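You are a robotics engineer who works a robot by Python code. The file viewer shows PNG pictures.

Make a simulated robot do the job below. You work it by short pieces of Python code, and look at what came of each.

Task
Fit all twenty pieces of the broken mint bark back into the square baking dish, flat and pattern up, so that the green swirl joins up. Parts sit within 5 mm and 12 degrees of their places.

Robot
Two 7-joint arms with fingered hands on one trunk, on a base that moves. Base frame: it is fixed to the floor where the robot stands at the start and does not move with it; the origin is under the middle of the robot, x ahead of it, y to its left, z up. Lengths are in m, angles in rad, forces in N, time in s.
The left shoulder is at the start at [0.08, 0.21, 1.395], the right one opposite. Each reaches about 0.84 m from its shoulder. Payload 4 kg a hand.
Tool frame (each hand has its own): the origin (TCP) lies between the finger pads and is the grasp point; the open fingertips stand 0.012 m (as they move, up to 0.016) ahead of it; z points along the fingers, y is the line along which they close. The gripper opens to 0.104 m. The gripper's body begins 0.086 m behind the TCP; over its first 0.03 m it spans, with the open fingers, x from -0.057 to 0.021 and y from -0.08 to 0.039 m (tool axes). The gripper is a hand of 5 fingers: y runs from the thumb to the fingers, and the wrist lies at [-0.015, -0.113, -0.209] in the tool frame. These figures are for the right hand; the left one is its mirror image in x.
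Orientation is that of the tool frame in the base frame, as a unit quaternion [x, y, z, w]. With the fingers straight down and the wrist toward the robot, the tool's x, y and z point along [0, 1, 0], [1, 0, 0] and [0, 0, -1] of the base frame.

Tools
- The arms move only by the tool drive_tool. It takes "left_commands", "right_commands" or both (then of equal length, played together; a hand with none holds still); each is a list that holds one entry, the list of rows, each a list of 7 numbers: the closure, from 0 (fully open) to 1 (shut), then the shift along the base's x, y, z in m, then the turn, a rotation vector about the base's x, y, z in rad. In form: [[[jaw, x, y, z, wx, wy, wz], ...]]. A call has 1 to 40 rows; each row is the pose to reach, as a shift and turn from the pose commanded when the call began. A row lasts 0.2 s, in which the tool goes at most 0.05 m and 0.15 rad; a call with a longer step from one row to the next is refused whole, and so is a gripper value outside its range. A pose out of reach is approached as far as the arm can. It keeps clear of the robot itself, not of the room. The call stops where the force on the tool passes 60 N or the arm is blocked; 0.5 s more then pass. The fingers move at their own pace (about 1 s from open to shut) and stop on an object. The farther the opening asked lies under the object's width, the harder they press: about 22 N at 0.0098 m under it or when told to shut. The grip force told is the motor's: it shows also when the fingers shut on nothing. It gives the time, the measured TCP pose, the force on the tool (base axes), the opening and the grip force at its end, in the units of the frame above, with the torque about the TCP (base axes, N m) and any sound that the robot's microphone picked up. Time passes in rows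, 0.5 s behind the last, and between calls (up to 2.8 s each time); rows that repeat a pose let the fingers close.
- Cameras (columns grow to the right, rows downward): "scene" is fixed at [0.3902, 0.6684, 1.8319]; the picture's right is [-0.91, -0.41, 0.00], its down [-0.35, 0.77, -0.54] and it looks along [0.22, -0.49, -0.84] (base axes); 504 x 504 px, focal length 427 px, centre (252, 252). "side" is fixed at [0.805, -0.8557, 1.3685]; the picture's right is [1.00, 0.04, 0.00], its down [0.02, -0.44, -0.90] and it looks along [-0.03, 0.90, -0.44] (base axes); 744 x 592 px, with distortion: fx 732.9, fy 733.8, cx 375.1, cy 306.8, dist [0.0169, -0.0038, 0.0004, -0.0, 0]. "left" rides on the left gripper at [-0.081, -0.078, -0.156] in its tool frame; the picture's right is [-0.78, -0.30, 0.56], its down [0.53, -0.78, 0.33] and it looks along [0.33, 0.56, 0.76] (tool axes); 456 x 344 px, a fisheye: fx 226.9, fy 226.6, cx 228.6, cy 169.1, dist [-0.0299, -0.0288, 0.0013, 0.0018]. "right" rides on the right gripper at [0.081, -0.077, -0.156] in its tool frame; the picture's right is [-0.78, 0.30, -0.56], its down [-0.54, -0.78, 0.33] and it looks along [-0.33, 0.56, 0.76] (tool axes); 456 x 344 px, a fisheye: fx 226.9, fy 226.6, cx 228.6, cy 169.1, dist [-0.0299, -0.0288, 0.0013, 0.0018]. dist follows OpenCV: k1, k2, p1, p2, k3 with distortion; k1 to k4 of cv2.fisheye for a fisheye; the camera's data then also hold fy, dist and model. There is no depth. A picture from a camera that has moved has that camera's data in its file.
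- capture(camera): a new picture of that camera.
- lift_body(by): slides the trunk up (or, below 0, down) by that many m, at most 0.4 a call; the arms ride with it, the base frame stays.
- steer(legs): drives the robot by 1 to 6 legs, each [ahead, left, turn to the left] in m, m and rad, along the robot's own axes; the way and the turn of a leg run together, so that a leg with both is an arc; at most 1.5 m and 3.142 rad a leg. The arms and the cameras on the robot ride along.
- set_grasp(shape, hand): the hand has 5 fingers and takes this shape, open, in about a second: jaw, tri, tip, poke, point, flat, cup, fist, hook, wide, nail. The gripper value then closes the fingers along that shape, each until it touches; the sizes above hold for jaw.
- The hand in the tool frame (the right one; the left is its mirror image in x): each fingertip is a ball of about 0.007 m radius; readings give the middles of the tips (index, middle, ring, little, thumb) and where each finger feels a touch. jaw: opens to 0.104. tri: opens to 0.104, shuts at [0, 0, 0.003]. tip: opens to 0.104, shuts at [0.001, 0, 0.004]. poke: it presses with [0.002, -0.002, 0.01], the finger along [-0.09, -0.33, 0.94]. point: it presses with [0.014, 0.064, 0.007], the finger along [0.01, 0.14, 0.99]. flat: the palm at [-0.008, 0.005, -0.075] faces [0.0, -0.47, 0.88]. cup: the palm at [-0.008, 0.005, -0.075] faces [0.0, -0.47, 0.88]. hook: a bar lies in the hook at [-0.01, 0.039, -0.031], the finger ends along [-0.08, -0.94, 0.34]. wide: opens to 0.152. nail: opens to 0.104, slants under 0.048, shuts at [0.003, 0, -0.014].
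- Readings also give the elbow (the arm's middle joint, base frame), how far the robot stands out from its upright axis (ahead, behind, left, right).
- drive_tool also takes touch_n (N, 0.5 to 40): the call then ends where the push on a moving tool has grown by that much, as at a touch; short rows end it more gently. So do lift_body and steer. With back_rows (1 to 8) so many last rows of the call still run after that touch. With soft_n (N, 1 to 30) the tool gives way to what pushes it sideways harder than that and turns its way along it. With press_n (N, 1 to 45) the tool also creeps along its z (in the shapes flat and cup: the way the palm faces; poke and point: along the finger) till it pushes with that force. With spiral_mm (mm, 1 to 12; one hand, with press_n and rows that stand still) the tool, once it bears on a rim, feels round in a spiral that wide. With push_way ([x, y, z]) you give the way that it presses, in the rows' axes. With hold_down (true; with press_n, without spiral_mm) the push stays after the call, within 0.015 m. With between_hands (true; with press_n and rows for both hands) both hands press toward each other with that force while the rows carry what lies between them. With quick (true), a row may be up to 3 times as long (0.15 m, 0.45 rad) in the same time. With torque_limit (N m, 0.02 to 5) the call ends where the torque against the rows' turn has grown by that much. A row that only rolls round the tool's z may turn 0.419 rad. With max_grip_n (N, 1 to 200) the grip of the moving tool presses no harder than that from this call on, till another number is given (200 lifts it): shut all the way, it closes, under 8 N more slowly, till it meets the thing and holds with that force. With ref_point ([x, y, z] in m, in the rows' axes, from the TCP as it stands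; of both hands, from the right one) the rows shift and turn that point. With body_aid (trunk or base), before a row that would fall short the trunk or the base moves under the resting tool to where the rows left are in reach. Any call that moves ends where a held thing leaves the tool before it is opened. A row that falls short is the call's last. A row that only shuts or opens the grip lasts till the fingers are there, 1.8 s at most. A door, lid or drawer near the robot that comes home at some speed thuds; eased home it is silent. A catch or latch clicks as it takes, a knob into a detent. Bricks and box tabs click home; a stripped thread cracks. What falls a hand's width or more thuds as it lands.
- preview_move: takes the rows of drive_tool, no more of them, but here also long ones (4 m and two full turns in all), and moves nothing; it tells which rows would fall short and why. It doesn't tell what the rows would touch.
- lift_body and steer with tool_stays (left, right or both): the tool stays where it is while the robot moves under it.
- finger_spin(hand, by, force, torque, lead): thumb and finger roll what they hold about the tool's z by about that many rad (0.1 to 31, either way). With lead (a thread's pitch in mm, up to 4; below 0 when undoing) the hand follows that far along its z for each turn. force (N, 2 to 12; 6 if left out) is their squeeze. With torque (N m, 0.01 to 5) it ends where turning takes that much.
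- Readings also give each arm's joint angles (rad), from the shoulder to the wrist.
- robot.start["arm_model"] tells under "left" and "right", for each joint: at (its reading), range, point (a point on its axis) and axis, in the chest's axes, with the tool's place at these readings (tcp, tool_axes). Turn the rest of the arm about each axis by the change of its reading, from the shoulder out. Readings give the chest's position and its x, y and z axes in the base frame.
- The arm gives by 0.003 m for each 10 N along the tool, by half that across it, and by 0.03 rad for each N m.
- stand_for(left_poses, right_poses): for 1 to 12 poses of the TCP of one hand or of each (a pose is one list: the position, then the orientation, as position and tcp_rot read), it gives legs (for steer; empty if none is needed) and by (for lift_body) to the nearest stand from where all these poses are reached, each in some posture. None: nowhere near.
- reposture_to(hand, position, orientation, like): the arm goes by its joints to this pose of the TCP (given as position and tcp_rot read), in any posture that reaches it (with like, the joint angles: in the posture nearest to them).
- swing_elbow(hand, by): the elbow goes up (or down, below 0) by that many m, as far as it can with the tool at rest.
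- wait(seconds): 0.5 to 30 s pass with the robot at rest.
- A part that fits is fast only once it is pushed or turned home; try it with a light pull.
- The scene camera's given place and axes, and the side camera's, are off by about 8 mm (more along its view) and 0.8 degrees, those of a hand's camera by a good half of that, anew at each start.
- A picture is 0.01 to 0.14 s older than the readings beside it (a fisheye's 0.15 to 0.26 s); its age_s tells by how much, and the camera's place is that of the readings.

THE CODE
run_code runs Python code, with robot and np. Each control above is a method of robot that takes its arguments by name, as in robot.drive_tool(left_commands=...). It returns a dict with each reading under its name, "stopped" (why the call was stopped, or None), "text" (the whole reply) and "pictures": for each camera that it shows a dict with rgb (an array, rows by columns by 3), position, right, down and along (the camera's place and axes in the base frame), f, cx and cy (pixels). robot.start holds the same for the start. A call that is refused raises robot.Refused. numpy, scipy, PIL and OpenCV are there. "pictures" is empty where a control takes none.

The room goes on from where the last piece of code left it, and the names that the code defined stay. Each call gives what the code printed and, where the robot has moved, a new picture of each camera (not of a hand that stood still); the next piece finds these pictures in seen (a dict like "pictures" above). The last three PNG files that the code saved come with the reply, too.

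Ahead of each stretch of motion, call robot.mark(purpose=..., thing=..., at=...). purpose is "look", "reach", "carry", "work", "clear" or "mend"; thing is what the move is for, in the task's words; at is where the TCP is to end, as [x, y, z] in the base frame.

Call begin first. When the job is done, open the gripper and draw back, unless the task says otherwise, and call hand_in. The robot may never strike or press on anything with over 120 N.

Request:
begin()

```text
The code runs in /workdir/runs/start0.
t: 0.0
left_position: [0.3977, 0.2486, 1.1701]
left_tcp_rot: [0.707, 0.707, 0.0, 0.0]
left_contact_force: [0.4, 0.1, 0.0]
left_moment: [0.01, -0.02, -0.04]
left_opening: 0.1035
left_grasp_force: 0.0
left_shape: jaw
left_fingertips: [[-0.006, 0.0581, 0.0026], [0.0116, 0.0588, 0.0044], [0.0287, 0.0604, -0.0004], [0.0429, 0.0569, -0.019], [0.0006, -0.059, 0.002]]
left_joint angles: [0.456, 0.358, -0.216, 2.3, 0.234, -2.0, -0.059]
left_elbow: [0.1547, 0.2498, 1.1077]
right_position: [0.5247, -0.2126, 1.1522]
right_tcp_rot: [0.708, 0.707, 0.001, -0.001]
right_contact_force: [-0.2, 0.0, 0.0]
right_moment: [-0.01, 0.01, 0.0]
right_opening: 0.1035
right_grasp_force: 0.1
right_shape: jaw
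right_fingertips: [[0.0059, 0.0584, 0.0033], [-0.0108, 0.059, 0.0035], [-0.0279, 0.0582, 0.0003], [-0.0438, 0.0568, -0.0191], [0.0005, -0.0588, 0.0024]]
right_joint angles: [0.234, 0.56, -0.222, 1.843, 0.122, -1.738, 0.058]
right_elbow: [0.2175, -0.2447, 1.13]
trunk travel left (down, up): [-0.77, 0.07]
robot x, y, heading: [-0.0016, 0.0005, 0.003]
stands out: [0.601, 0.27, 0.311, 0.297]
chest position: [0.0024, 0.0, 1.3948]
chest axes: [[1.0, 0.0, -0.0022], [0.0, 1.0, -0.0001], [0.0022, 0.0001, 1.0]]
at 0 s; pictures: scene, right, left, side
```

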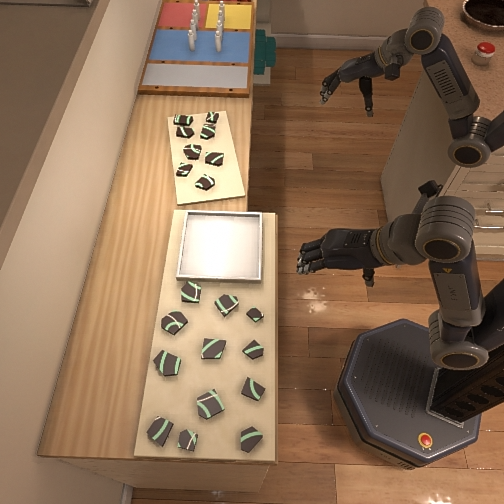

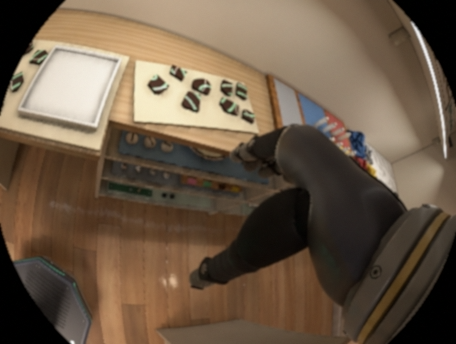

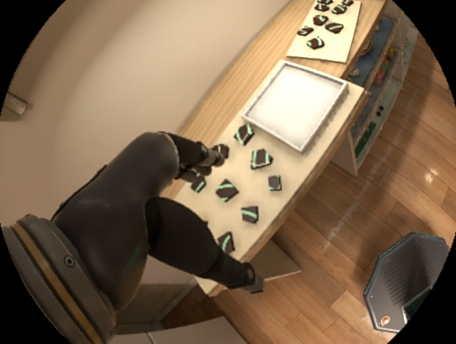

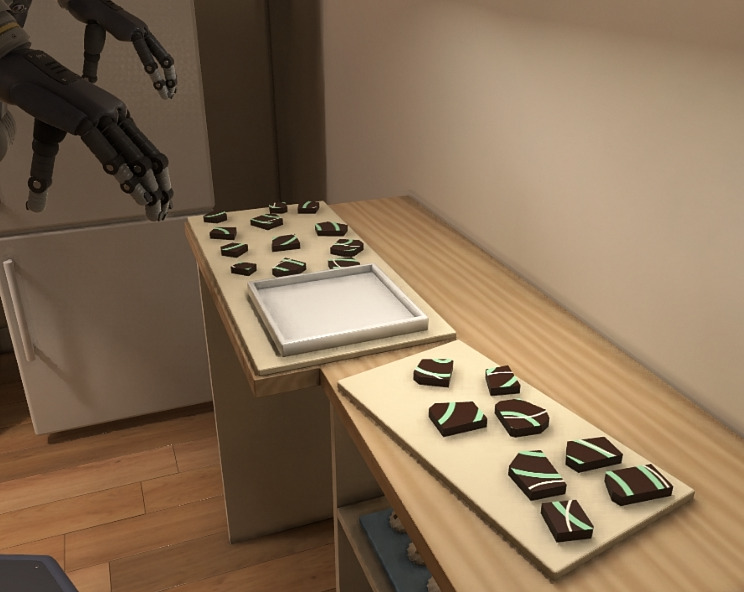

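```python
import numpy as np, cv2, pickle, os, json
from PIL import Image
s=robot.start
print(s.keys())
for k,v in s['pictures'].items():
    print(k,{a:(b if a!='rgb' else b.shape) for a,b in v.items()})
print(s['arm_model'])
print(os.getcwd(), os.listdir('.'))
def up(img,box,sc,name):
    x0,y0,x1,y1=box
    c=img[y0:y1,x0:x1]
    c=cv2.resize(c,None,fx=sc,fy=sc,interpolation=cv2.INTER_CUBIC)
    Image.fromarray(c).save(name)
P=s['pictures']
up(P['scene']['rgb'],(120,200,300,470),5,'a.png')
up(P['scene']['rgb'],(150,100,280,290),7,'b.png')
up(P['side']['rgb'],(330,330,720,590),3.5,'c.png')
```

```text
dict_keys(['stopped', 'text', 't', 'left_position', 'left_tcp_rot', 'left_contact_force', 'left_moment', 'left_opening', 'left_grasp_force', 'left_shape', 'left_fingertips', 'left_joint angles', 'left_elbow', 'right_position', 'right_tcp_rot', 'right_contact_force', 'right_moment', 'right_opening', 'right_grasp_force', 'right_shape', 'right_fingertips', 'right_joint angles', 'right_elbow', 'trunk travel left (down, up)', 'robot x, y, heading', 'stands out', 'chest position', 'chest axes', 'pictures', 'arm_model'])
scene {'position': array([0.3902, 0.6684, 1.8319]), 'right': array([-0.9109, -0.4127,  0.    ]), 'down': array([-0.3482,  0.7686, -0.5366]), 'along': array([ 0.2214, -0.4888, -0.8438]), 'f': 427.4, 'cx': 252.0, 'cy': 252.0, 'age_s': 0.087, 'rgb': (504, 504, 3)}
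right {'position': array([ 0.4477, -0.1312,  1.3081]), 'right': array([ 0.2955, -0.777 ,  0.5558]), 'down': array([-0.7771, -0.5339, -0.3333]), 'along': array([ 0.5558, -0.3334, -0.7617]), 'f': 226.9, 'cx': 228.6, 'cy': 169.1, 'fy': 226.6, 'dist': array([-0.0299, -0.0288,  0.0013,  0.0018]), 'model': 'fisheye', 'age_s': 0.203, 'rgb': (344, 456, 3)}
left {'position': array([0.32  , 0.166 , 1.3276]), 'right': array([-0.2952, -0.777 , -0.5561]), 'down': array([-0.7773,  0.5338, -0.3332]), 'along': array([ 0.5556,  0.3338, -0.7615]), 'f': 226.9, 'cx': 228.6, 'cy': 169.1, 'fy': 226.6, 'dist': array([-0.0299, -0.0288,  0.0013,  0.0018]), 'model': 'fisheye', 'age_s': 0.238, 'rgb': (344, 456, 3)}
side {'position': array([ 0.805 , -0.8557,  1.3685]), 'right': array([0.9993, 0.0383, 0.    ]), 'down': array([ 0.0169, -0.4402, -0.8977]), 'along': array([-0.0344,  0.8971, -0.4406]), 'f': 732.9, 'cx': 375.1, 'cy': 306.8, 'fy': 733.8, 'dist': array([ 0.0169, -0.0038,  0.0004, -0.    ,  0.    ]), 'model': 'radial', 'age_s': 0.034, 'rgb': (592, 744, 3)}
{'left': {'at': [0.45536, 0.35797, -0.21607, 2.29999, 0.23318, -2.00015, -0.05917], 'range': [[-1.8675, 1.8675], [-1.15192, 2.16421], [-2.56563, 2.56563], [0.03491, 2.56563], [-2.86234, 2.86234], [-2.00713, 2.00713], [-3.00197, 3.00197]], 'point': [[0.0767, 0.2099, 0.0703], [0.0769, 0.2099, 0.0003], [0.1054, 0.2238, -0.0839], [0.1536, 0.2519, -0.2874], [0.182, 0.252, -0.1935], [0.2781, 0.2629, -0.0139], [0.3205, 0.2629, -0.0697]], 'axis': [[-0.0022, -0.0001, 1.0], [0.4398, -0.8981, 0.0009], [-0.3168, -0.1542, 0.9359], [0.2493, -0.9655, -0.0747], [-0.4714, -0.0537, -0.8803], [0.0471, -0.9983, 0.0356], [-0.6045, -0.0001, 0.7966]], 'slides': [False, False, False, False, False, False, False], 'tcp': [0.3923, 0.248, -0.2228], 'tool_axes': [[0.0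, 1.0, 0.0001], [1.0, 0.0, 0.0034], [0.0034, 0.0001, -1.0]]}, 'right': {'at': [0.23335, 0.56077, -0.22166, 1.84272, 0.12235, -1.73905, 0.05742], 'range': [[-1.8675, 1.8675], [-1.15192, 2.16421], [-2.56563, 2.56563], [0.03491, 2.56563], [-2.86234, 2.86234], [-2.00713, 2.00713], [-3.00197, 3.00197]], 'point': [[0.0767, -0.2101, 0.0703], [0.0769, -0.2101, 0.0003], [0.1236, -0.2212, -0.0759], [0.2156, -0.2475, -0.2639], [0.2666, -0.2399, -0.1804], [0.4058, -0.2287, -0.0317], [0.4482, -0.2287, -0.0875]], 'axis': [[0.0022, 0.0001, -1.0], [-0.2313, -0.9729, -0.0006], [0.5194, -0.1229, -0.8457], [-0.0448, -0.9922, 0.1167], [0.6825, 0.0549, 0.7288], [0.0446, -0.9984, 0.0335], [0.605, 0.0003, -0.7962]], 'slides': [False, False, False, False, False, False, False], 'tcp': [0.5201, -0.2136, -0.2405], 'tool_axes': [[0.0011, 1.0, 0.0013], [1.0, -0.0011, 0.004], [0.004, 0.0013, -1.0]]}}
/workdir/runs/start0 ['now.json', '.link', '.new', '.mark', '.shown', 'printed.txt', 'pics']
at 0 s; pictures: a.png, b.png, c.png
```

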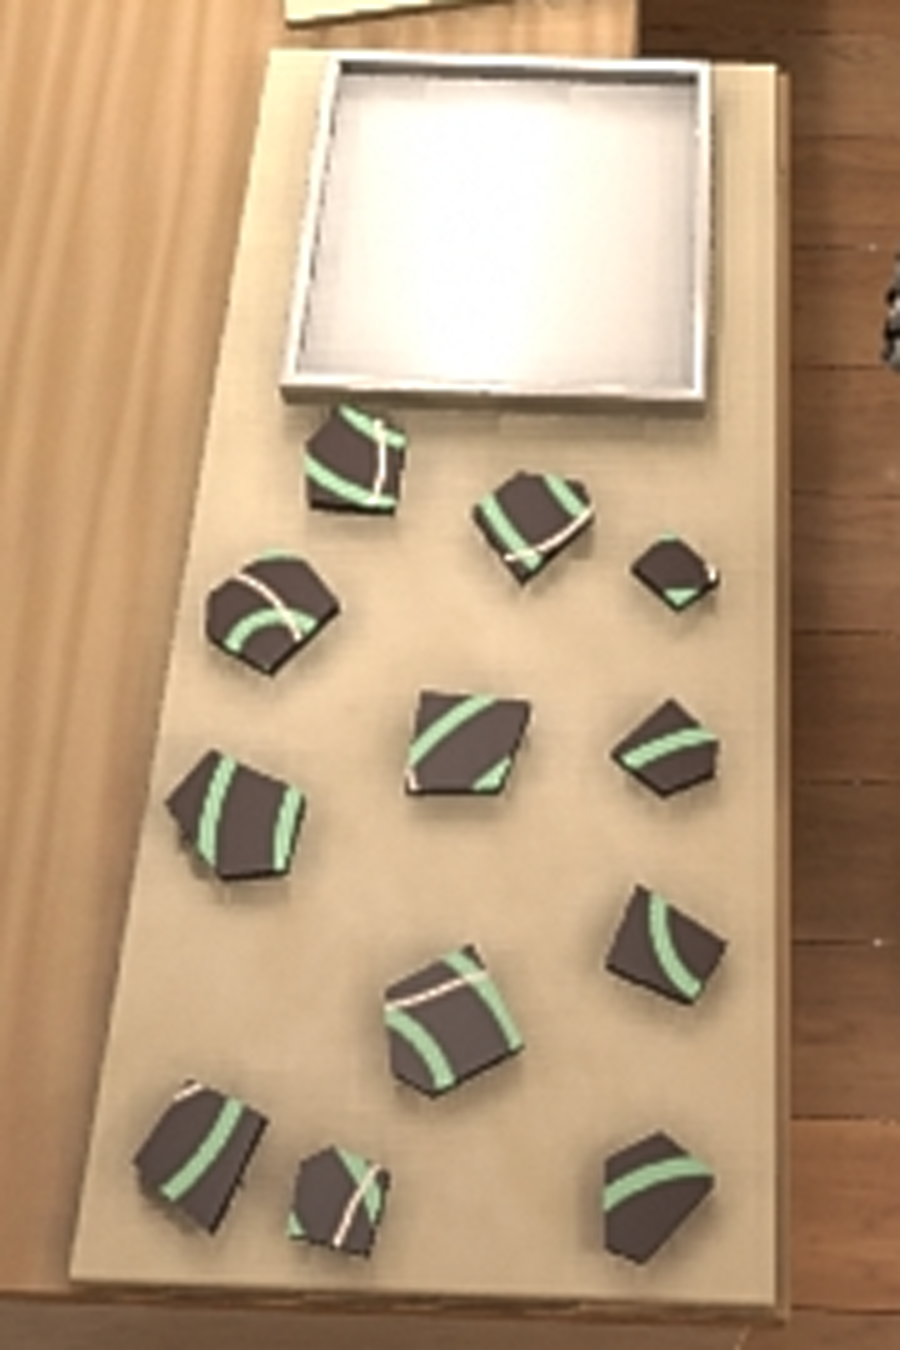

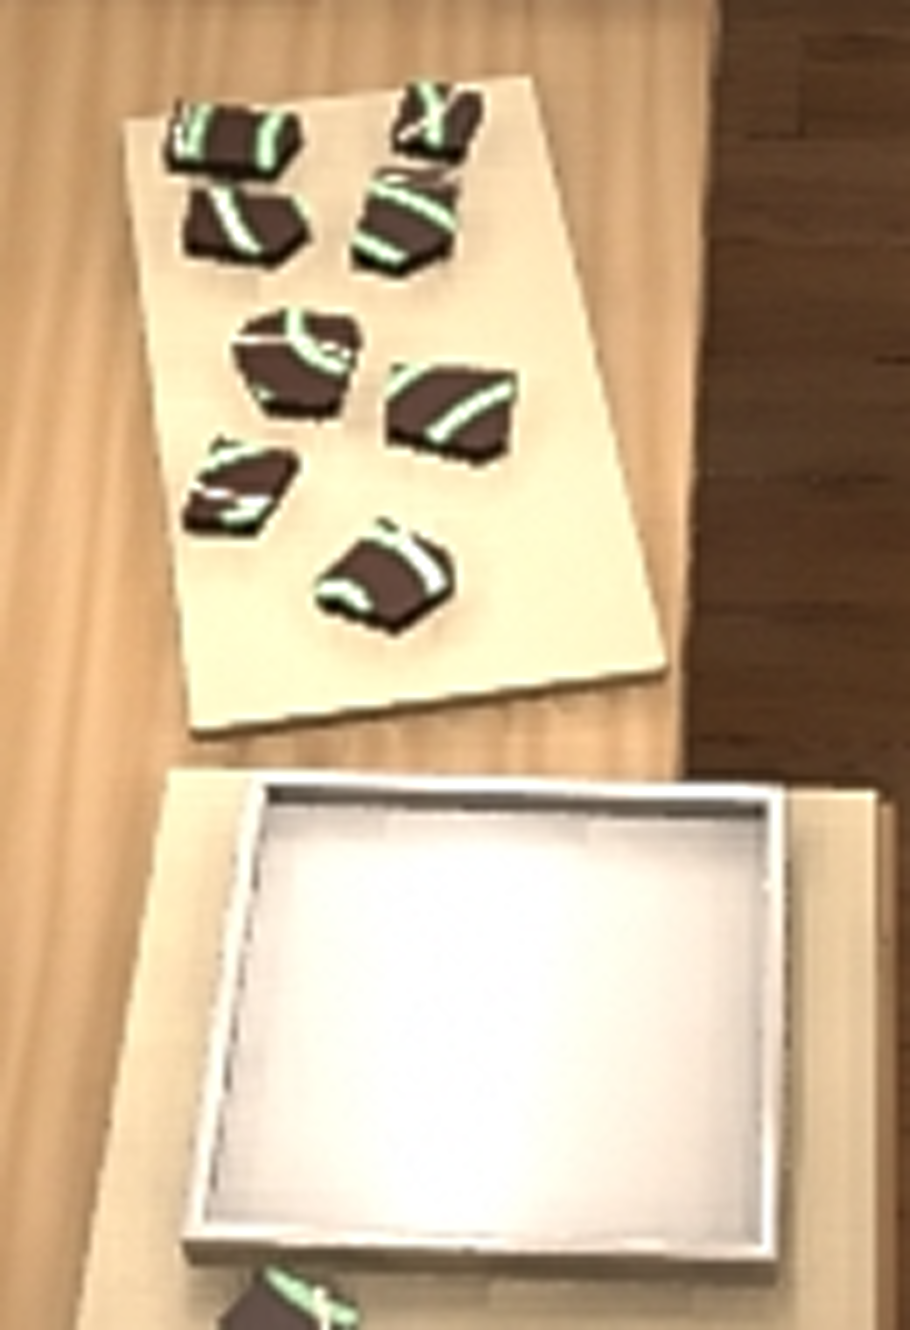

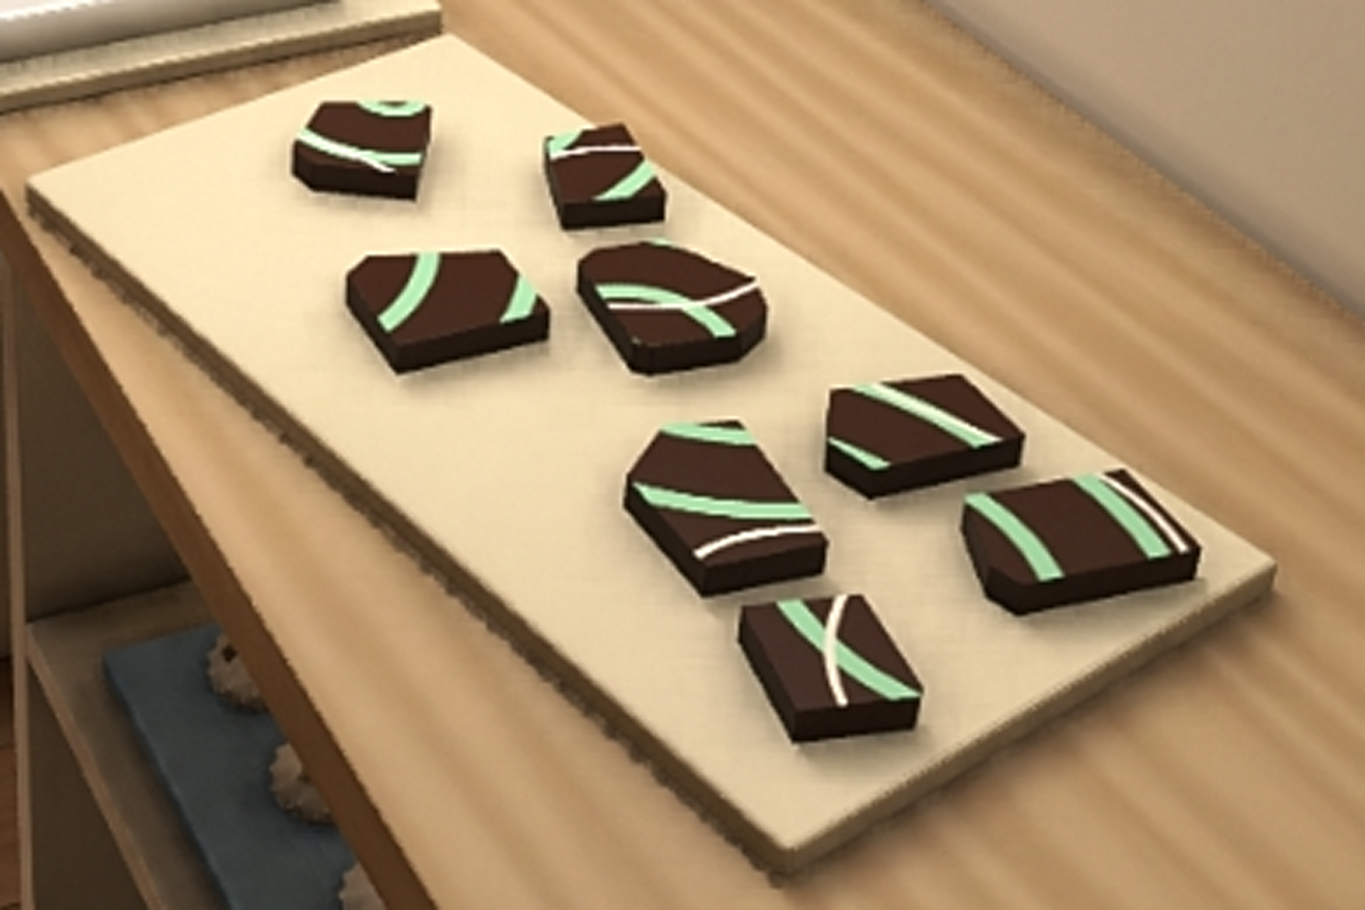

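```python
import time
t0=time.time()
r=robot.capture(camera='scene')
print(r.keys(), r['text'])
AV={}
for cam in ['scene','side','left','right']:
    ims=[]
    for i in range(10):
        r=robot.capture(camera=cam)
        ims.append(r['pictures'][cam]['rgb'].astype(np.float32))
    ims=np.array(ims)
    d=dict(r['pictures'][cam]); d['rgb']=ims.mean(0)
    AV[cam]=d
    print(cam, ims.std(0).mean(), ims.mean((1,2,3)).round(1), d['position'])
print(time.time()-t0)
pickle.dump(AV,open('AV0.pkl','wb'))
def u8(a): return np.clip(a,0,255).astype(np.uint8)
up(u8(AV['side']['rgb']),(170,185,470,400),4.5,'a.png')
up(u8(AV['left']['rgb']),(170,0,400,300),4,'b.png')
up(u8(AV['right']['rgb']),(0,20,280,170),5,'c.png')
```

```text
dict_keys(['stopped', 'text', 'taken', 'pictures']) taken
scene 0.75020856 [112.5 112.5 112.5 112.5 112.5 112.5 112.5 112.5 112.5 112.5] [0.3902 0.6684 1.8319]
side 0.72781116 [110.5 110.5 110.5 110.5 110.5 110.5 110.5 110.5 110.5 110.5] [ 0.805  -0.8557  1.3685]
left 2.4376466 [96.3 92.5 94.2 95.  88.3 93.  92.6 94.5 92.7 96.8] [0.32   0.166  1.3276]
right 4.2922277 [ 87.8  88.   85.6  94.9  90.6 100.1  91.   88.4  95.9  91.3] [ 0.4477 -0.1312  1.3081]
28.795634508132935
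at 0 s; pictures: a.png, b.png, c.png
```

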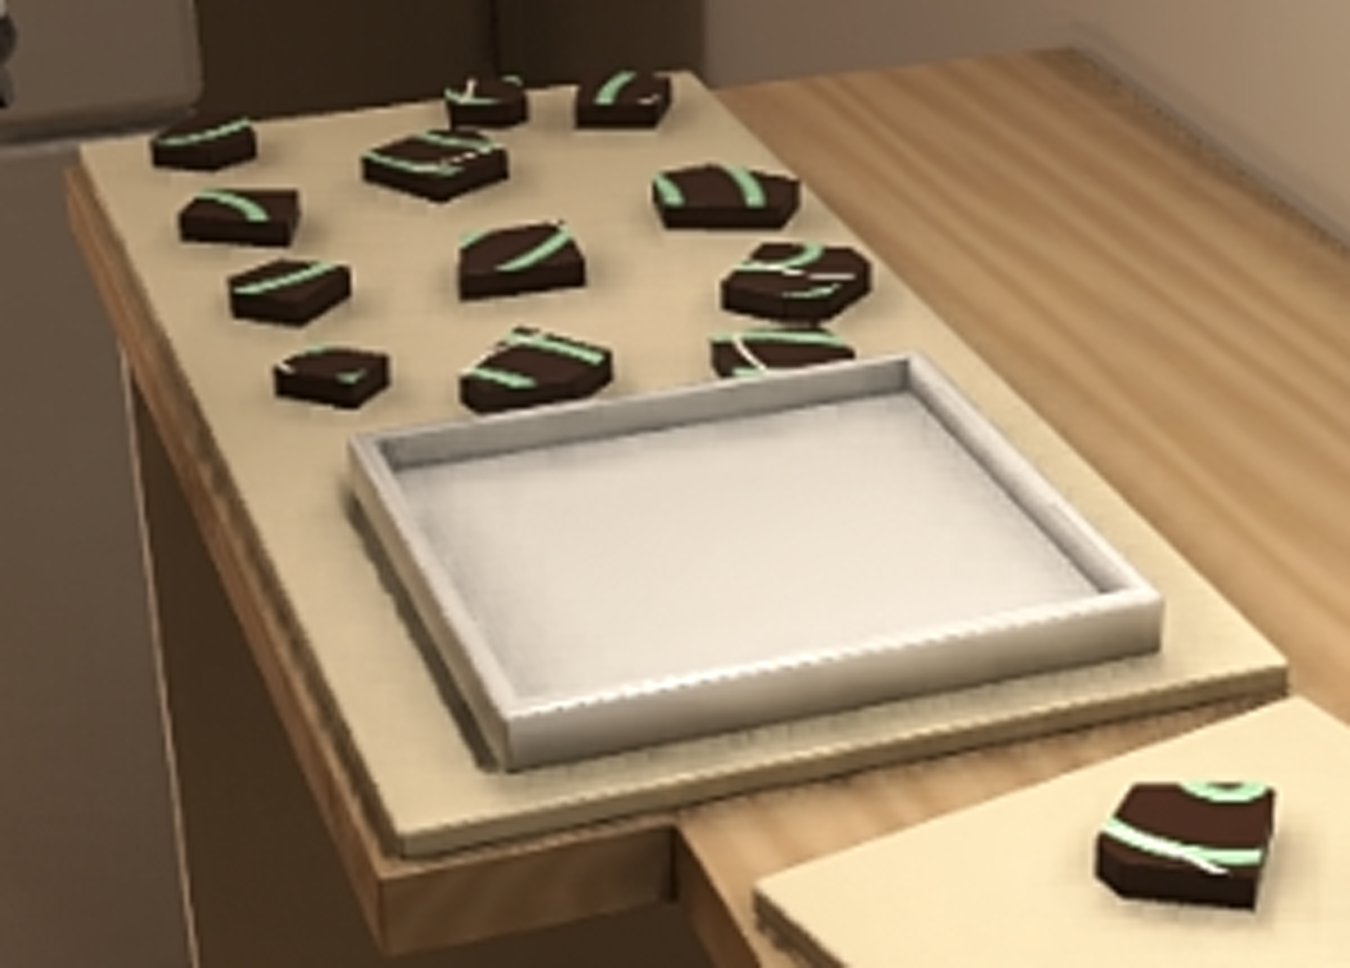

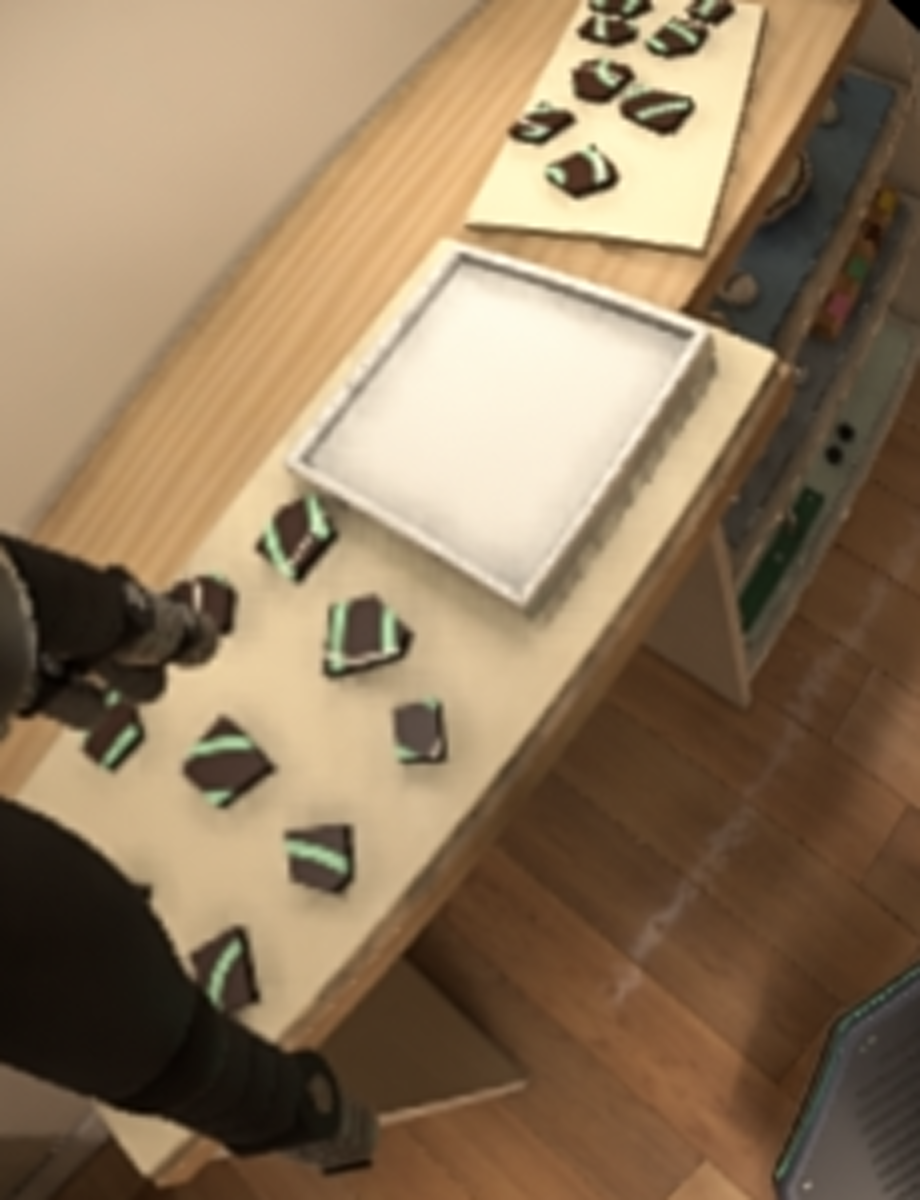

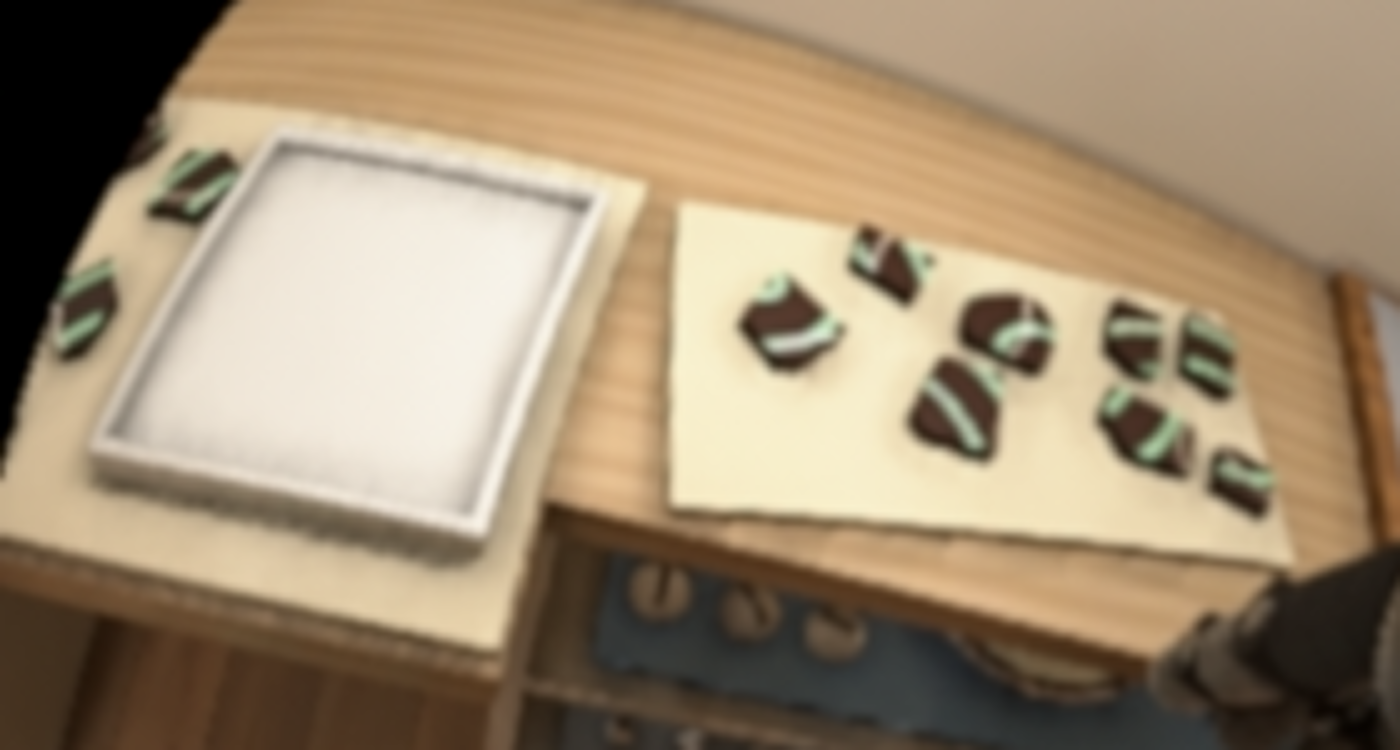

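```python
lib = r'''
import numpy as np, cv2, pickle
from PIL import Image
from scipy.spatial.transform import Rotation as Rot
from scipy.optimize import least_squares
def u8(a): return np.clip(a,0,255).astype(np.uint8)
def save(a,name): Image.fromarray(u8(a)).save(name)
def up(img,box,sc,name=None):
    x0,y0,x1,y1=box
    c=cv2.resize(u8(img)[y0:y1,x0:x1],None,fx=sc,fy=sc,interpolation=cv2.INTER_CUBIC)
    if name: Image.fromarray(c).save(name)
    return c
class Cam:
    def __init__(s,d,corr=None):
        s.d=d
        R=np.array([d['right'],d['down'],d['along']],float).T
        U,_,Vt=np.linalg.svd(R); R=U@Vt
        p=np.array(d['position'],float)
        if corr is not None:
            p=p+R@corr[:3]; R=R@Rot.from_rotvec(corr[3:6]).as_matrix()
        s.R=R; s.p=p
        s.fx=d['f']; s.fy=d.get('fy',d['f']); s.cx=d['cx']; s.cy=d['cy']
        s.model=d.get('model','pin'); s.k=np.array(d.get('dist',[0]*5),float)
        if s.model=='pin': s.cx-=0.5; s.cy-=0.5
        s.img=d.get('rgb')
    def proj(s,X):
        X=np.asarray(X,float); c=(X-s.p)@s.R
        if s.model=='fisheye':
            r=np.hypot(c[...,0],c[...,1])+1e-12; th=np.arctan2(r,c[...,2]); t2=th*th; k=s.k
            td=th*(1+t2*(k[0]+t2*(k[1]+t2*(k[2]+t2*k[3]))))
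            x=c[...,0]/r*td; y=c[...,1]/r*td
        else:
            x=c[...,0]/c[...,2]; y=c[...,1]/c[...,2]
            if s.model=='radial':
                k=s.k; r2=x*x+y*y; f=1+r2*(k[0]+r2*(k[1]+r2*k[4]))
                x,y=x*f+2*k[2]*x*y+k[3]*(r2+2*x*x), y*f+k[2]*(r2+2*y*y)+2*k[3]*x*y
        return np.stack([s.fx*x+s.cx,s.fy*y+s.cy],-1)
    def ray(s,uv):
        uv=np.asarray(uv,float); x=(uv[...,0]-s.cx)/s.fx; y=(uv[...,1]-s.cy)/s.fy
        if s.model=='fisheye':
            td=np.hypot(x,y)+1e-12; th=td.copy(); k=s.k
            for _ in range(30):
                t2=th*th; th=td/(1+t2*(k[0]+t2*(k[1]+t2*(k[2]+t2*k[3]))))
            c=np.stack([x/td*np.sin(th),y/td*np.sin(th),np.cos(th)],-1)
        else:
            if s.model=='radial':
                k=s.k; x0,y0=x,y
                for _ in range(10):
                    r2=x*x+y*y; f=1+r2*(k[0]+r2*(k[1]+r2*k[4]))
                    x,y=(x0-2*k[2]*x*y-k[3]*(r2+2*x*x))/f,(y0-k[2]*(r2+2*y*y)-2*k[3]*x*y)/f
            c=np.stack([x,y,np.ones_like(x)],-1); c/=np.linalg.norm(c,axis=-1,keepdims=True)
        return c@s.R.T
    def onz(s,uv,z):
        r=s.ray(uv); t=(z-s.p[2])/r[...,2]
        return s.p+r*t[...,None]
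    def ortho(s,c,half,z,res=0.0005,ang=0.0,img=None):
        # picture up = +x (turned by ang), picture left = +y
        img=s.img if img is None else img
        hx,hy=(half,half) if np.isscalar(half) else half
        nx=int(round(2*hx/res)); ny=int(round(2*hy/res))
        a=hx-(np.arange(nx)+.5)*res; b=hy-(np.arange(ny)+.5)*res
        A,B=np.meshgrid(a,b,indexing='ij')
        X=np.stack([c[0]+A*np.cos(ang)-B*np.sin(ang),c[1]+A*np.sin(ang)+B*np.cos(ang),np.full_like(A,z)],-1)
        uv=s.proj(X).astype(np.float32)
        return cv2.remap(np.asarray(img,np.float32),uv[...,0],uv[...,1],cv2.INTER_CUBIC)
'''
open('lib.py','w').write(lib); exec(lib)
def cv(p,box,sc): return np.array([box[0]+(p[0]+.5)/sc-.5, box[1]+(p[1]+.5)/sc-.5])
sa=lambda *p:cv(p,(120,200),5); sb=lambda *p:cv(p,(150,100),7)
da=lambda *p:cv(p,(170,185),4.5); dc=lambda *p:cv(p,(330,330),3.5)
le=lambda *p:cv(p,(170,0),4); ri=lambda *p:cv(p,(0,20),5)
obs={'dFR':{'scene':sb(255,772),'side':da(1163,598),'left':le(447,241),'right':ri(612,187)},
'dNR':{'scene':sb(783,787),'side':da(506,715),'left':le(711,327),'right':ri(487,535)},
'dNL':{'scene':sb(778,1256),'side':da(350,437),'left':le(525,604),'right':ri(92,448)},
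'dFL':{'scene':sb(185,1240),'side':da(918,350),'left':le(286,464),'right':ri(277,128)},
'aFR':{'scene':sb(168,768),'side':da(1287,662),'right':ri(647,183)},
'aNR':{'scene':sb(877,793),'side':da(400,838),'left':le(777,355),'right':ri(500,652)},
'aFL':{'scene':sa(70,1277),'side':da(688,71)},
'aNL':{'scene':sa(776,1306),'side':da(80,148)},
'bFL':{'scene':sb(192,730),'side':dc(451,34),'left':le(467,224),'right':ri(680,202)},
'bNL':{'scene':sb(667,662),'side':dc(26,182),'left':le(703,248),'right':ri(672,506)},
'bNR':{'scene':sb(530,76),'side':dc(790,853),'left':le(765,5),'right':ri(1295,565)},
'bFR':{'scene':sb(124,122),'side':dc(1275,562)}}
names=list(obs); cams=['scene','side','left','right']
def f(x,show=False):
    C={c:Cam(AV[c],x[6*i:6*i+6]) for i,c in enumerate(cams)}
    r=[]
    for i,c in enumerate(cams):
        k=1 if i<2 else 0.6
        r+=list(x[6*i:6*i+3]/(0.005*k))+list(x[6*i+3:6*i+6]/(0.008*k))
    zs=dict(d=x[24],a=x[25],b=x[26])
    for j,n in enumerate(names):
        X=np.r_[x[27+2*j:29+2*j],zs[n[0]]]
        for c,uv in obs[n].items():
            e=C[c].proj(X)-uv; r+=list(e/0.5)
            if show: print(n,c,e.round(2),X.round(4))
    return np.array(r)
C0=Cam(AV['scene'])
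x0=np.r_[np.zeros(24),0.87,0.85,0.85,np.concatenate([C0.onz(obs[n]['scene'],0.85)[:2] for n in names])]
sol=least_squares(f,x0); f(sol.x,True); print(sol.x[:24].reshape(4,6).round(4),sol.x[24:27])
cov=np.linalg.inv(sol.jac.T@sol.jac); print(np.sqrt(np.diag(cov))[24:33])
CORR={c:sol.x[6*i:6*i+6] for i,c in enumerate(cams)}
PT={n:np.r_[sol.x[27+2*j:29+2*j],dict(d=sol.x[24],a=sol.x[25],b=sol.x[26])[n[0]]] for j,n in enumerate(names)}
for k in 'dab':
    q=[PT[k+n] for n in ['FR','NR','NL','FL']]
    print(k,[ (round(np.linalg.norm(q[i]-q[(i+1)%4]),4), round(np.degrees(np.arctan2(*(q[i]-q[(i+1)%4])[1::-1])),1)) for i in range(4)])
```

```text
dFR scene [-1.05 -0.14] [0.8467 0.0709 0.8958]
dFR side [ 0.24 -0.81] [0.8467 0.0709 0.8958]
dFR left [1.82 0.61] [0.8467 0.0709 0.8958]
dFR right [-0.18  0.46] [0.8467 0.0709 0.8958]
dNR scene [ 0.35 -0.  ] [ 0.6509 -0.0128  0.8958]
dNR side [0.05 0.36] [ 0.6509 -0.0128  0.8958]
dNR left [-0.35  0.11] [ 0.6509 -0.0128  0.8958]
dNR right [-0.09 -0.09] [ 0.6509 -0.0128  0.8958]
dNL scene [-0.11 -0.06] [0.5678 0.1819 0.8958]
dNL side [0.02 0.25] [0.5678 0.1819 0.8958]
dNL left [-0.2  -0.05] [0.5678 0.1819 0.8958]
dNL right [-0.21  0.2 ] [0.5678 0.1819 0.8958]
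dFL scene [ 0.23 -0.23] [0.7619 0.2652 0.8958]
dFL side [-0.28 -0.01] [0.7619 0.2652 0.8958]
dFL left [-0.38 -0.17] [0.7619 0.2652 0.8958]
dFL right [ 0.09 -0.54] [0.7619 0.2652 0.8958]
aFR scene [0.2  0.45] [0.8867 0.0698 0.8727]
aFR side [0.26 0.08] [0.8867 0.0698 0.8727]
aFR right [-0.06  0.32] [0.8867 0.0698 0.8727]
aNR scene [ 0.03 -0.2 ] [ 0.6229 -0.0434  0.8727]
aNR side [-0.25 -0.21] [ 0.6229 -0.0434  0.8727]
aNR left [ 0.07 -0.23] [ 0.6229 -0.0434  0.8727]
aNR right [ 0.06 -0.33] [ 0.6229 -0.0434  0.8727]
aFL scene [0.24 0.25] [0.6395 0.6538 0.8727]
aFL side [0.33 0.48] [0.6395 0.6538 0.8727]
aNL scene [-0.14 -0.12] [0.375  0.5429 0.8727]
aNL side [-0.19 -0.34] [0.375  0.5429 0.8727]
bFL scene [ 0.19 -0.08] [0.8888 0.0469 0.8727]
bFL side [-0.05  0.23] [0.8888 0.0469 0.8727]
bFL left [-0.6  -0.26] [0.8888 0.0469 0.8727]
bFL right [-0.15  0.08] [0.8888 0.0469 0.8727]
bNL scene [0.2  0.49] [ 0.7275 -0.0672  0.8727]
bNL side [0.   0.01] [ 0.7275 -0.0672  0.8727]
bNL left [-0.19  0.07] [ 0.7275 -0.0672  0.8727]
bNL right [0.4  0.02] [ 0.7275 -0.0672  0.8727]
bNR scene [ 0.22 -0.22] [ 0.9447 -0.3747  0.8727]
bNR side [-0.01 -0.06] [ 0.9447 -0.3747  0.8727]
bNR left [-0.22 -0.04] [ 0.9447 -0.3747  0.8727]
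bNR right [ 0.09 -0.04] [ 0.9447 -0.3747  0.8727]
bFR scene [-0.23 -0.12] [ 1.1049 -0.2604  0.8727]
bFR side [-0.07  0.06] [ 1.1049 -0.2604  0.8727]
[[ 0.0052  0.0024 -0.0025  0.0039  0.0096 -0.012 ]
 [-0.0019 -0.0034 -0.0006 -0.0059  0.0036  0.005 ]
 [-0.0003 -0.001   0.0026 -0.001  -0.0007  0.0017]
 [ 0.0011  0.0002  0.0007 -0.0022  0.0005 -0.0009]] [0.89576257 0.87268314 0.8727252 ]
[0.00314844 0.00325507 0.00324455 0.00290612 0.00251535 0.00237354
 0.00227942 0.0023557  0.00246165]
d [(np.float64(0.213), np.float64(23.2)), (np.float64(0.2117), np.float64(-66.9)), (np.float64(0.2113), np.float64(-156.8)), (np.float64(0.2119), np.float64(113.6))]
a [(np.float64(0.287), np.float64(23.2)), (np.float64(0.6365), np.float64(-67.1)), (np.float64(0.2869), np.float64(-157.2)), (np.float64(0.6342), np.float64(112.9))]
b [(np.float64(0.1968), np.float64(35.5)), (np.float64(0.3764), np.float64(-54.8)), (np.float64(0.1976), np.float64(-144.7)), (np.float64(0.3757), np.float64(125.1))]
at 0 s; pictures: none, as the robot has not moved
```

```python
del obs['dFR']['left']
sol=least_squares(f,sol.x); print(sol.x[:24].reshape(4,6).round(4),sol.x[24:27])
CORR={c:sol.x[6*i:6*i+6] for i,c in enumerate(cams)}
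PT={n:np.r_[sol.x[27+2*j:29+2*j],dict(d=sol.x[24],a=sol.x[25],b=sol.x[26])[n[0]]] for j,n in enumerate(names)}
for k in 'dab':
    q=[PT[k+n] for n in ['FR','NR','NL','FL']]
    print(k,[ (round(np.linalg.norm(q[i]-q[(i+1)%4]),4), round(np.degrees(np.arctan2(*(q[i]-q[(i+1)%4])[1::-1])),1)) for i in range(4)])
CM={c:Cam(AV[c],CORR[c]) for c in cams}
ZB=sol.x[25]
A=np.radians(23.0)
ca=(PT['aFL']+PT['aNL'])/2+0.2*np.array([np.sin(A),-np.cos(A),0])
print(ca)
save(CM['scene'].ortho(ca,(0.15,0.21),ZB+0.013,0.0003,A),'a.png')
cb=np.mean([PT['b'+n] for n in ['FR','NR','NL','FL']],0)
save(CM['side'].ortho(cb,(0.11,0.2),ZB+0.013,0.00028,np.radians(35.3)),'b.png')
save(CM['scene'].ortho(cb,(0.11,0.2),ZB+0.013,0.00028,np.radians(35.3)),'c.png')
```

```text
[[ 0.0048  0.0027 -0.0018  0.0041  0.0095 -0.0109]
 [-0.0015 -0.0026 -0.0001 -0.0058  0.0038  0.0057]
 [-0.0005 -0.0006  0.0014 -0.0004 -0.0026  0.0015]
 [ 0.0012 -0.0002  0.0013 -0.0031  0.0006 -0.0005]] [0.89512939 0.87212539 0.87227792]
d [(np.float64(0.2118), np.float64(22.9)), (np.float64(0.2121), np.float64(-66.9)), (np.float64(0.2114), np.float64(-156.8)), (np.float64(0.2133), np.float64(113.2))]
a [(np.float64(0.2868), np.float64(23.2)), (np.float64(0.6366), np.float64(-67.1)), (np.float64(0.2868), np.float64(-157.3)), (np.float64(0.6343), np.float64(112.9))]
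b [(np.float64(0.1965), np.float64(35.4)), (np.float64(0.3763), np.float64(-54.8)), (np.float64(0.1976), np.float64(-144.7)), (np.float64(0.3757), np.float64(125.0))]
[0.58632961 0.41422363 0.87212539]
at 0 s; pictures: a.png, b.png, c.png
```

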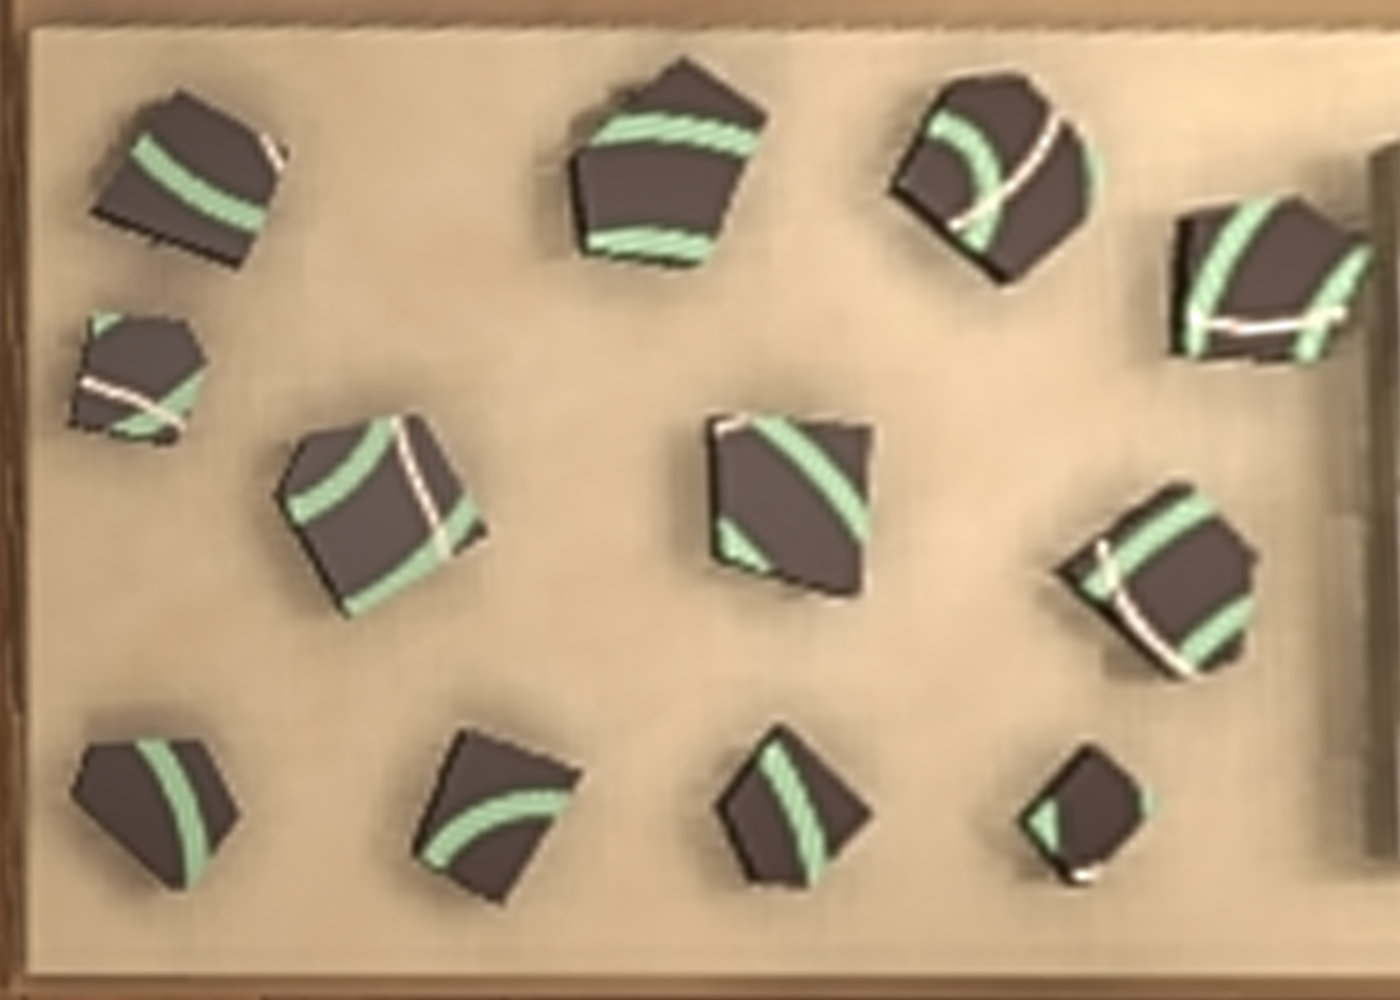

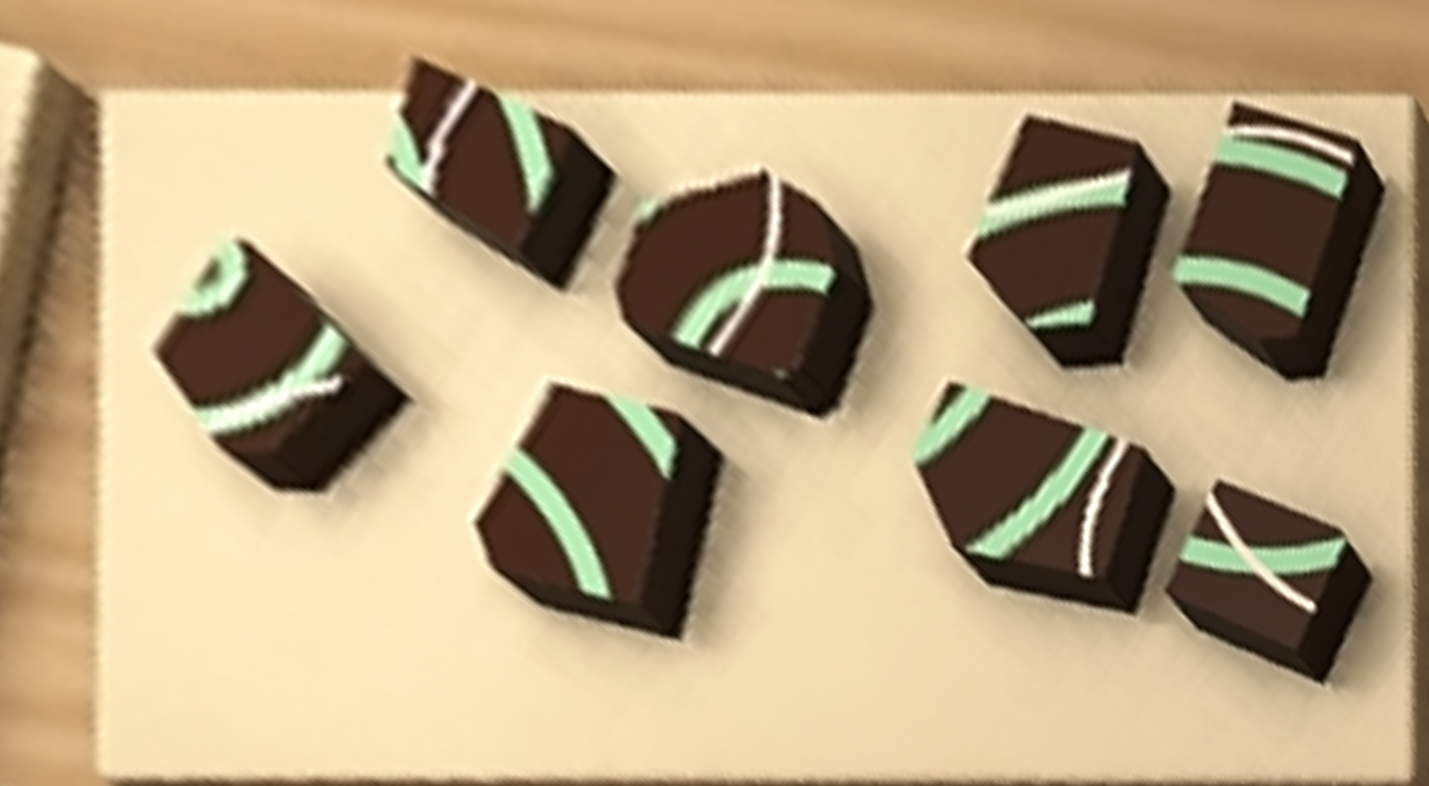

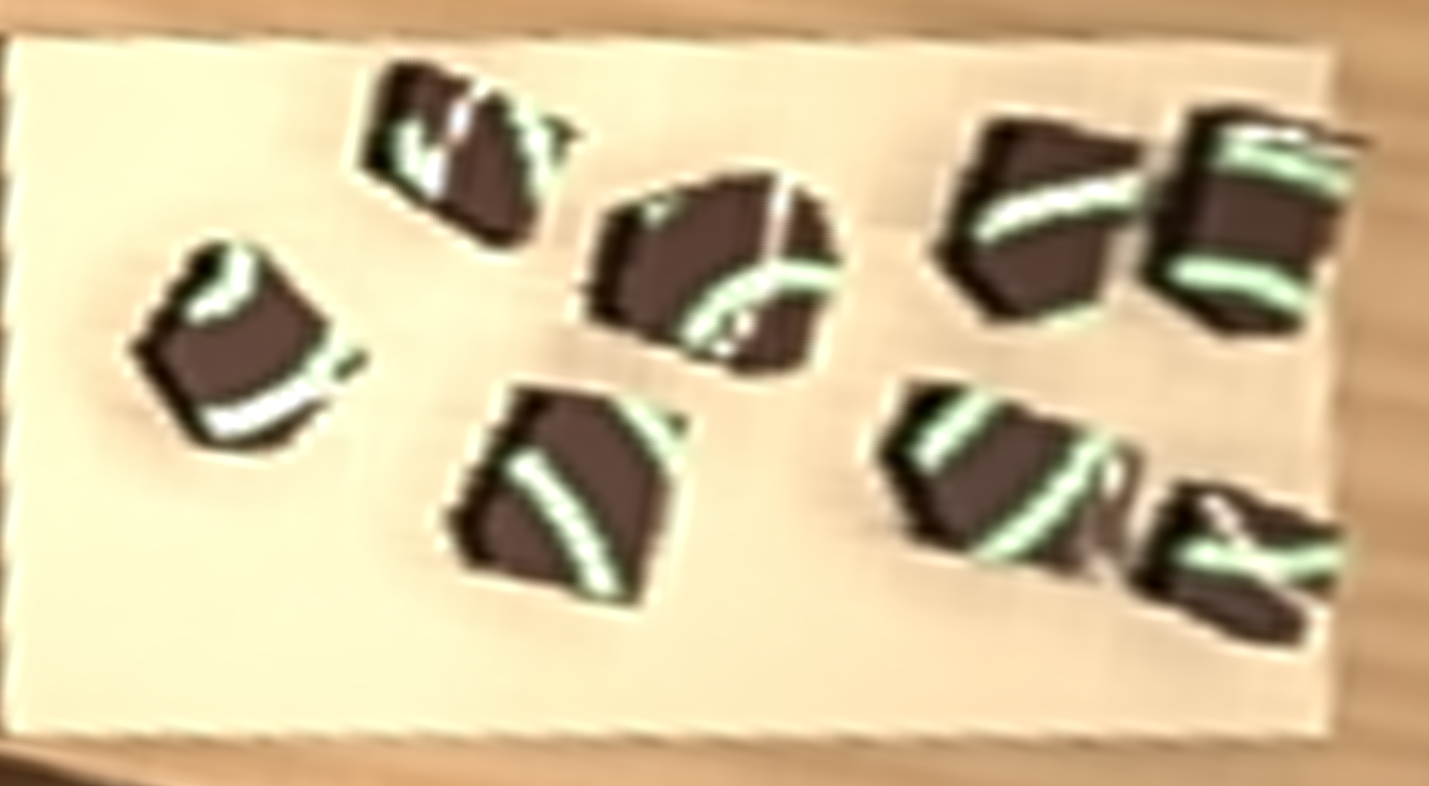

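```python
ZT=ZB+0.0135
def px2w(c,half,res,ang,u,v):
    a=half[0]-(v+.5)*res; b=half[1]-(u+.5)*res
    return np.array([c[0]+a*np.cos(ang)-b*np.sin(ang),c[1]+a*np.sin(ang)+b*np.cos(ang)])
B=np.radians(35.3)
cen={}
for i,(u,v) in enumerate([(195,178),(668,165),(998,175),(1275,280),(138,378),(380,515),(792,503),(1165,578),(157,808),(497,815),(793,808),(1090,815)]):
    cen[i]=px2w(ca,(0.15,0.21),0.0003,A,u,v)
for i,(u,v) in enumerate([(258,345),(478,152),(735,270),(1055,220),(1265,220),(580,490),(1030,475),(1260,558)]):
    cen[12+i]=px2w(cb,(0.11,0.2),0.00028,B,u,v)
def tile(i,cam=None,res=0.0002,g=0.6):
    cam=cam or ('scene' if i<12 else 'side'); ang=A if i<12 else B
    t=CM[cam].ortho(cen[i],0.04,ZT,res,ang)
    t=u8(255*(np.clip(t,0,255)/255)**g).copy()
    for k in range(0,400,50):
        for j in range(0,400,50): cv2.circle(t,(k,j),1,(0,0,255),-1)
    cv2.putText(t,str(i),(5,25),0,0.9,(255,0,0),2)
    t[0,:]=0;t[:,0]=0
    return t
def sheet(ts,n):
    ts=list(ts)
    while len(ts)%n: ts.append(np.zeros_like(ts[0]))
    return np.vstack([np.hstack(ts[k:k+n]) for k in range(0,len(ts),n)])
save(sheet([tile(i,g=0.8) for i in range(6)],3),'a.png')
save(sheet([tile(i,g=0.8) for i in range(6,12)],3),'b.png')
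save(sheet([tile(i,g=0.5) for i in range(12,20)],3),'c.png')
print({k:v.round(3) for k,v in cen.items()})
```

```text
{0: array([0.616, 0.591]), 1: array([0.675, 0.462]), 2: array([0.711, 0.37 ]), 3: array([0.714, 0.281]), 4: array([0.554, 0.584]), 5: array([0.545, 0.501]), 6: array([0.596, 0.388]), 7: array([0.619, 0.276]), 8: array([0.438, 0.528]), 9: array([0.475, 0.433]), 10: array([0.512, 0.352]), 11: array([0.545, 0.269]), 12: array([ 0.854, -0.052]), 13: array([ 0.934, -0.071]), 14: array([ 0.948, -0.149]), 15: array([ 1.011, -0.214]), 16: array([ 1.045, -0.262]), 17: array([ 0.873, -0.149]), 18: array([ 0.949, -0.25 ]), 19: array([ 0.967, -0.316])}
at 0 s; pictures: a.png, b.png, c.png
```

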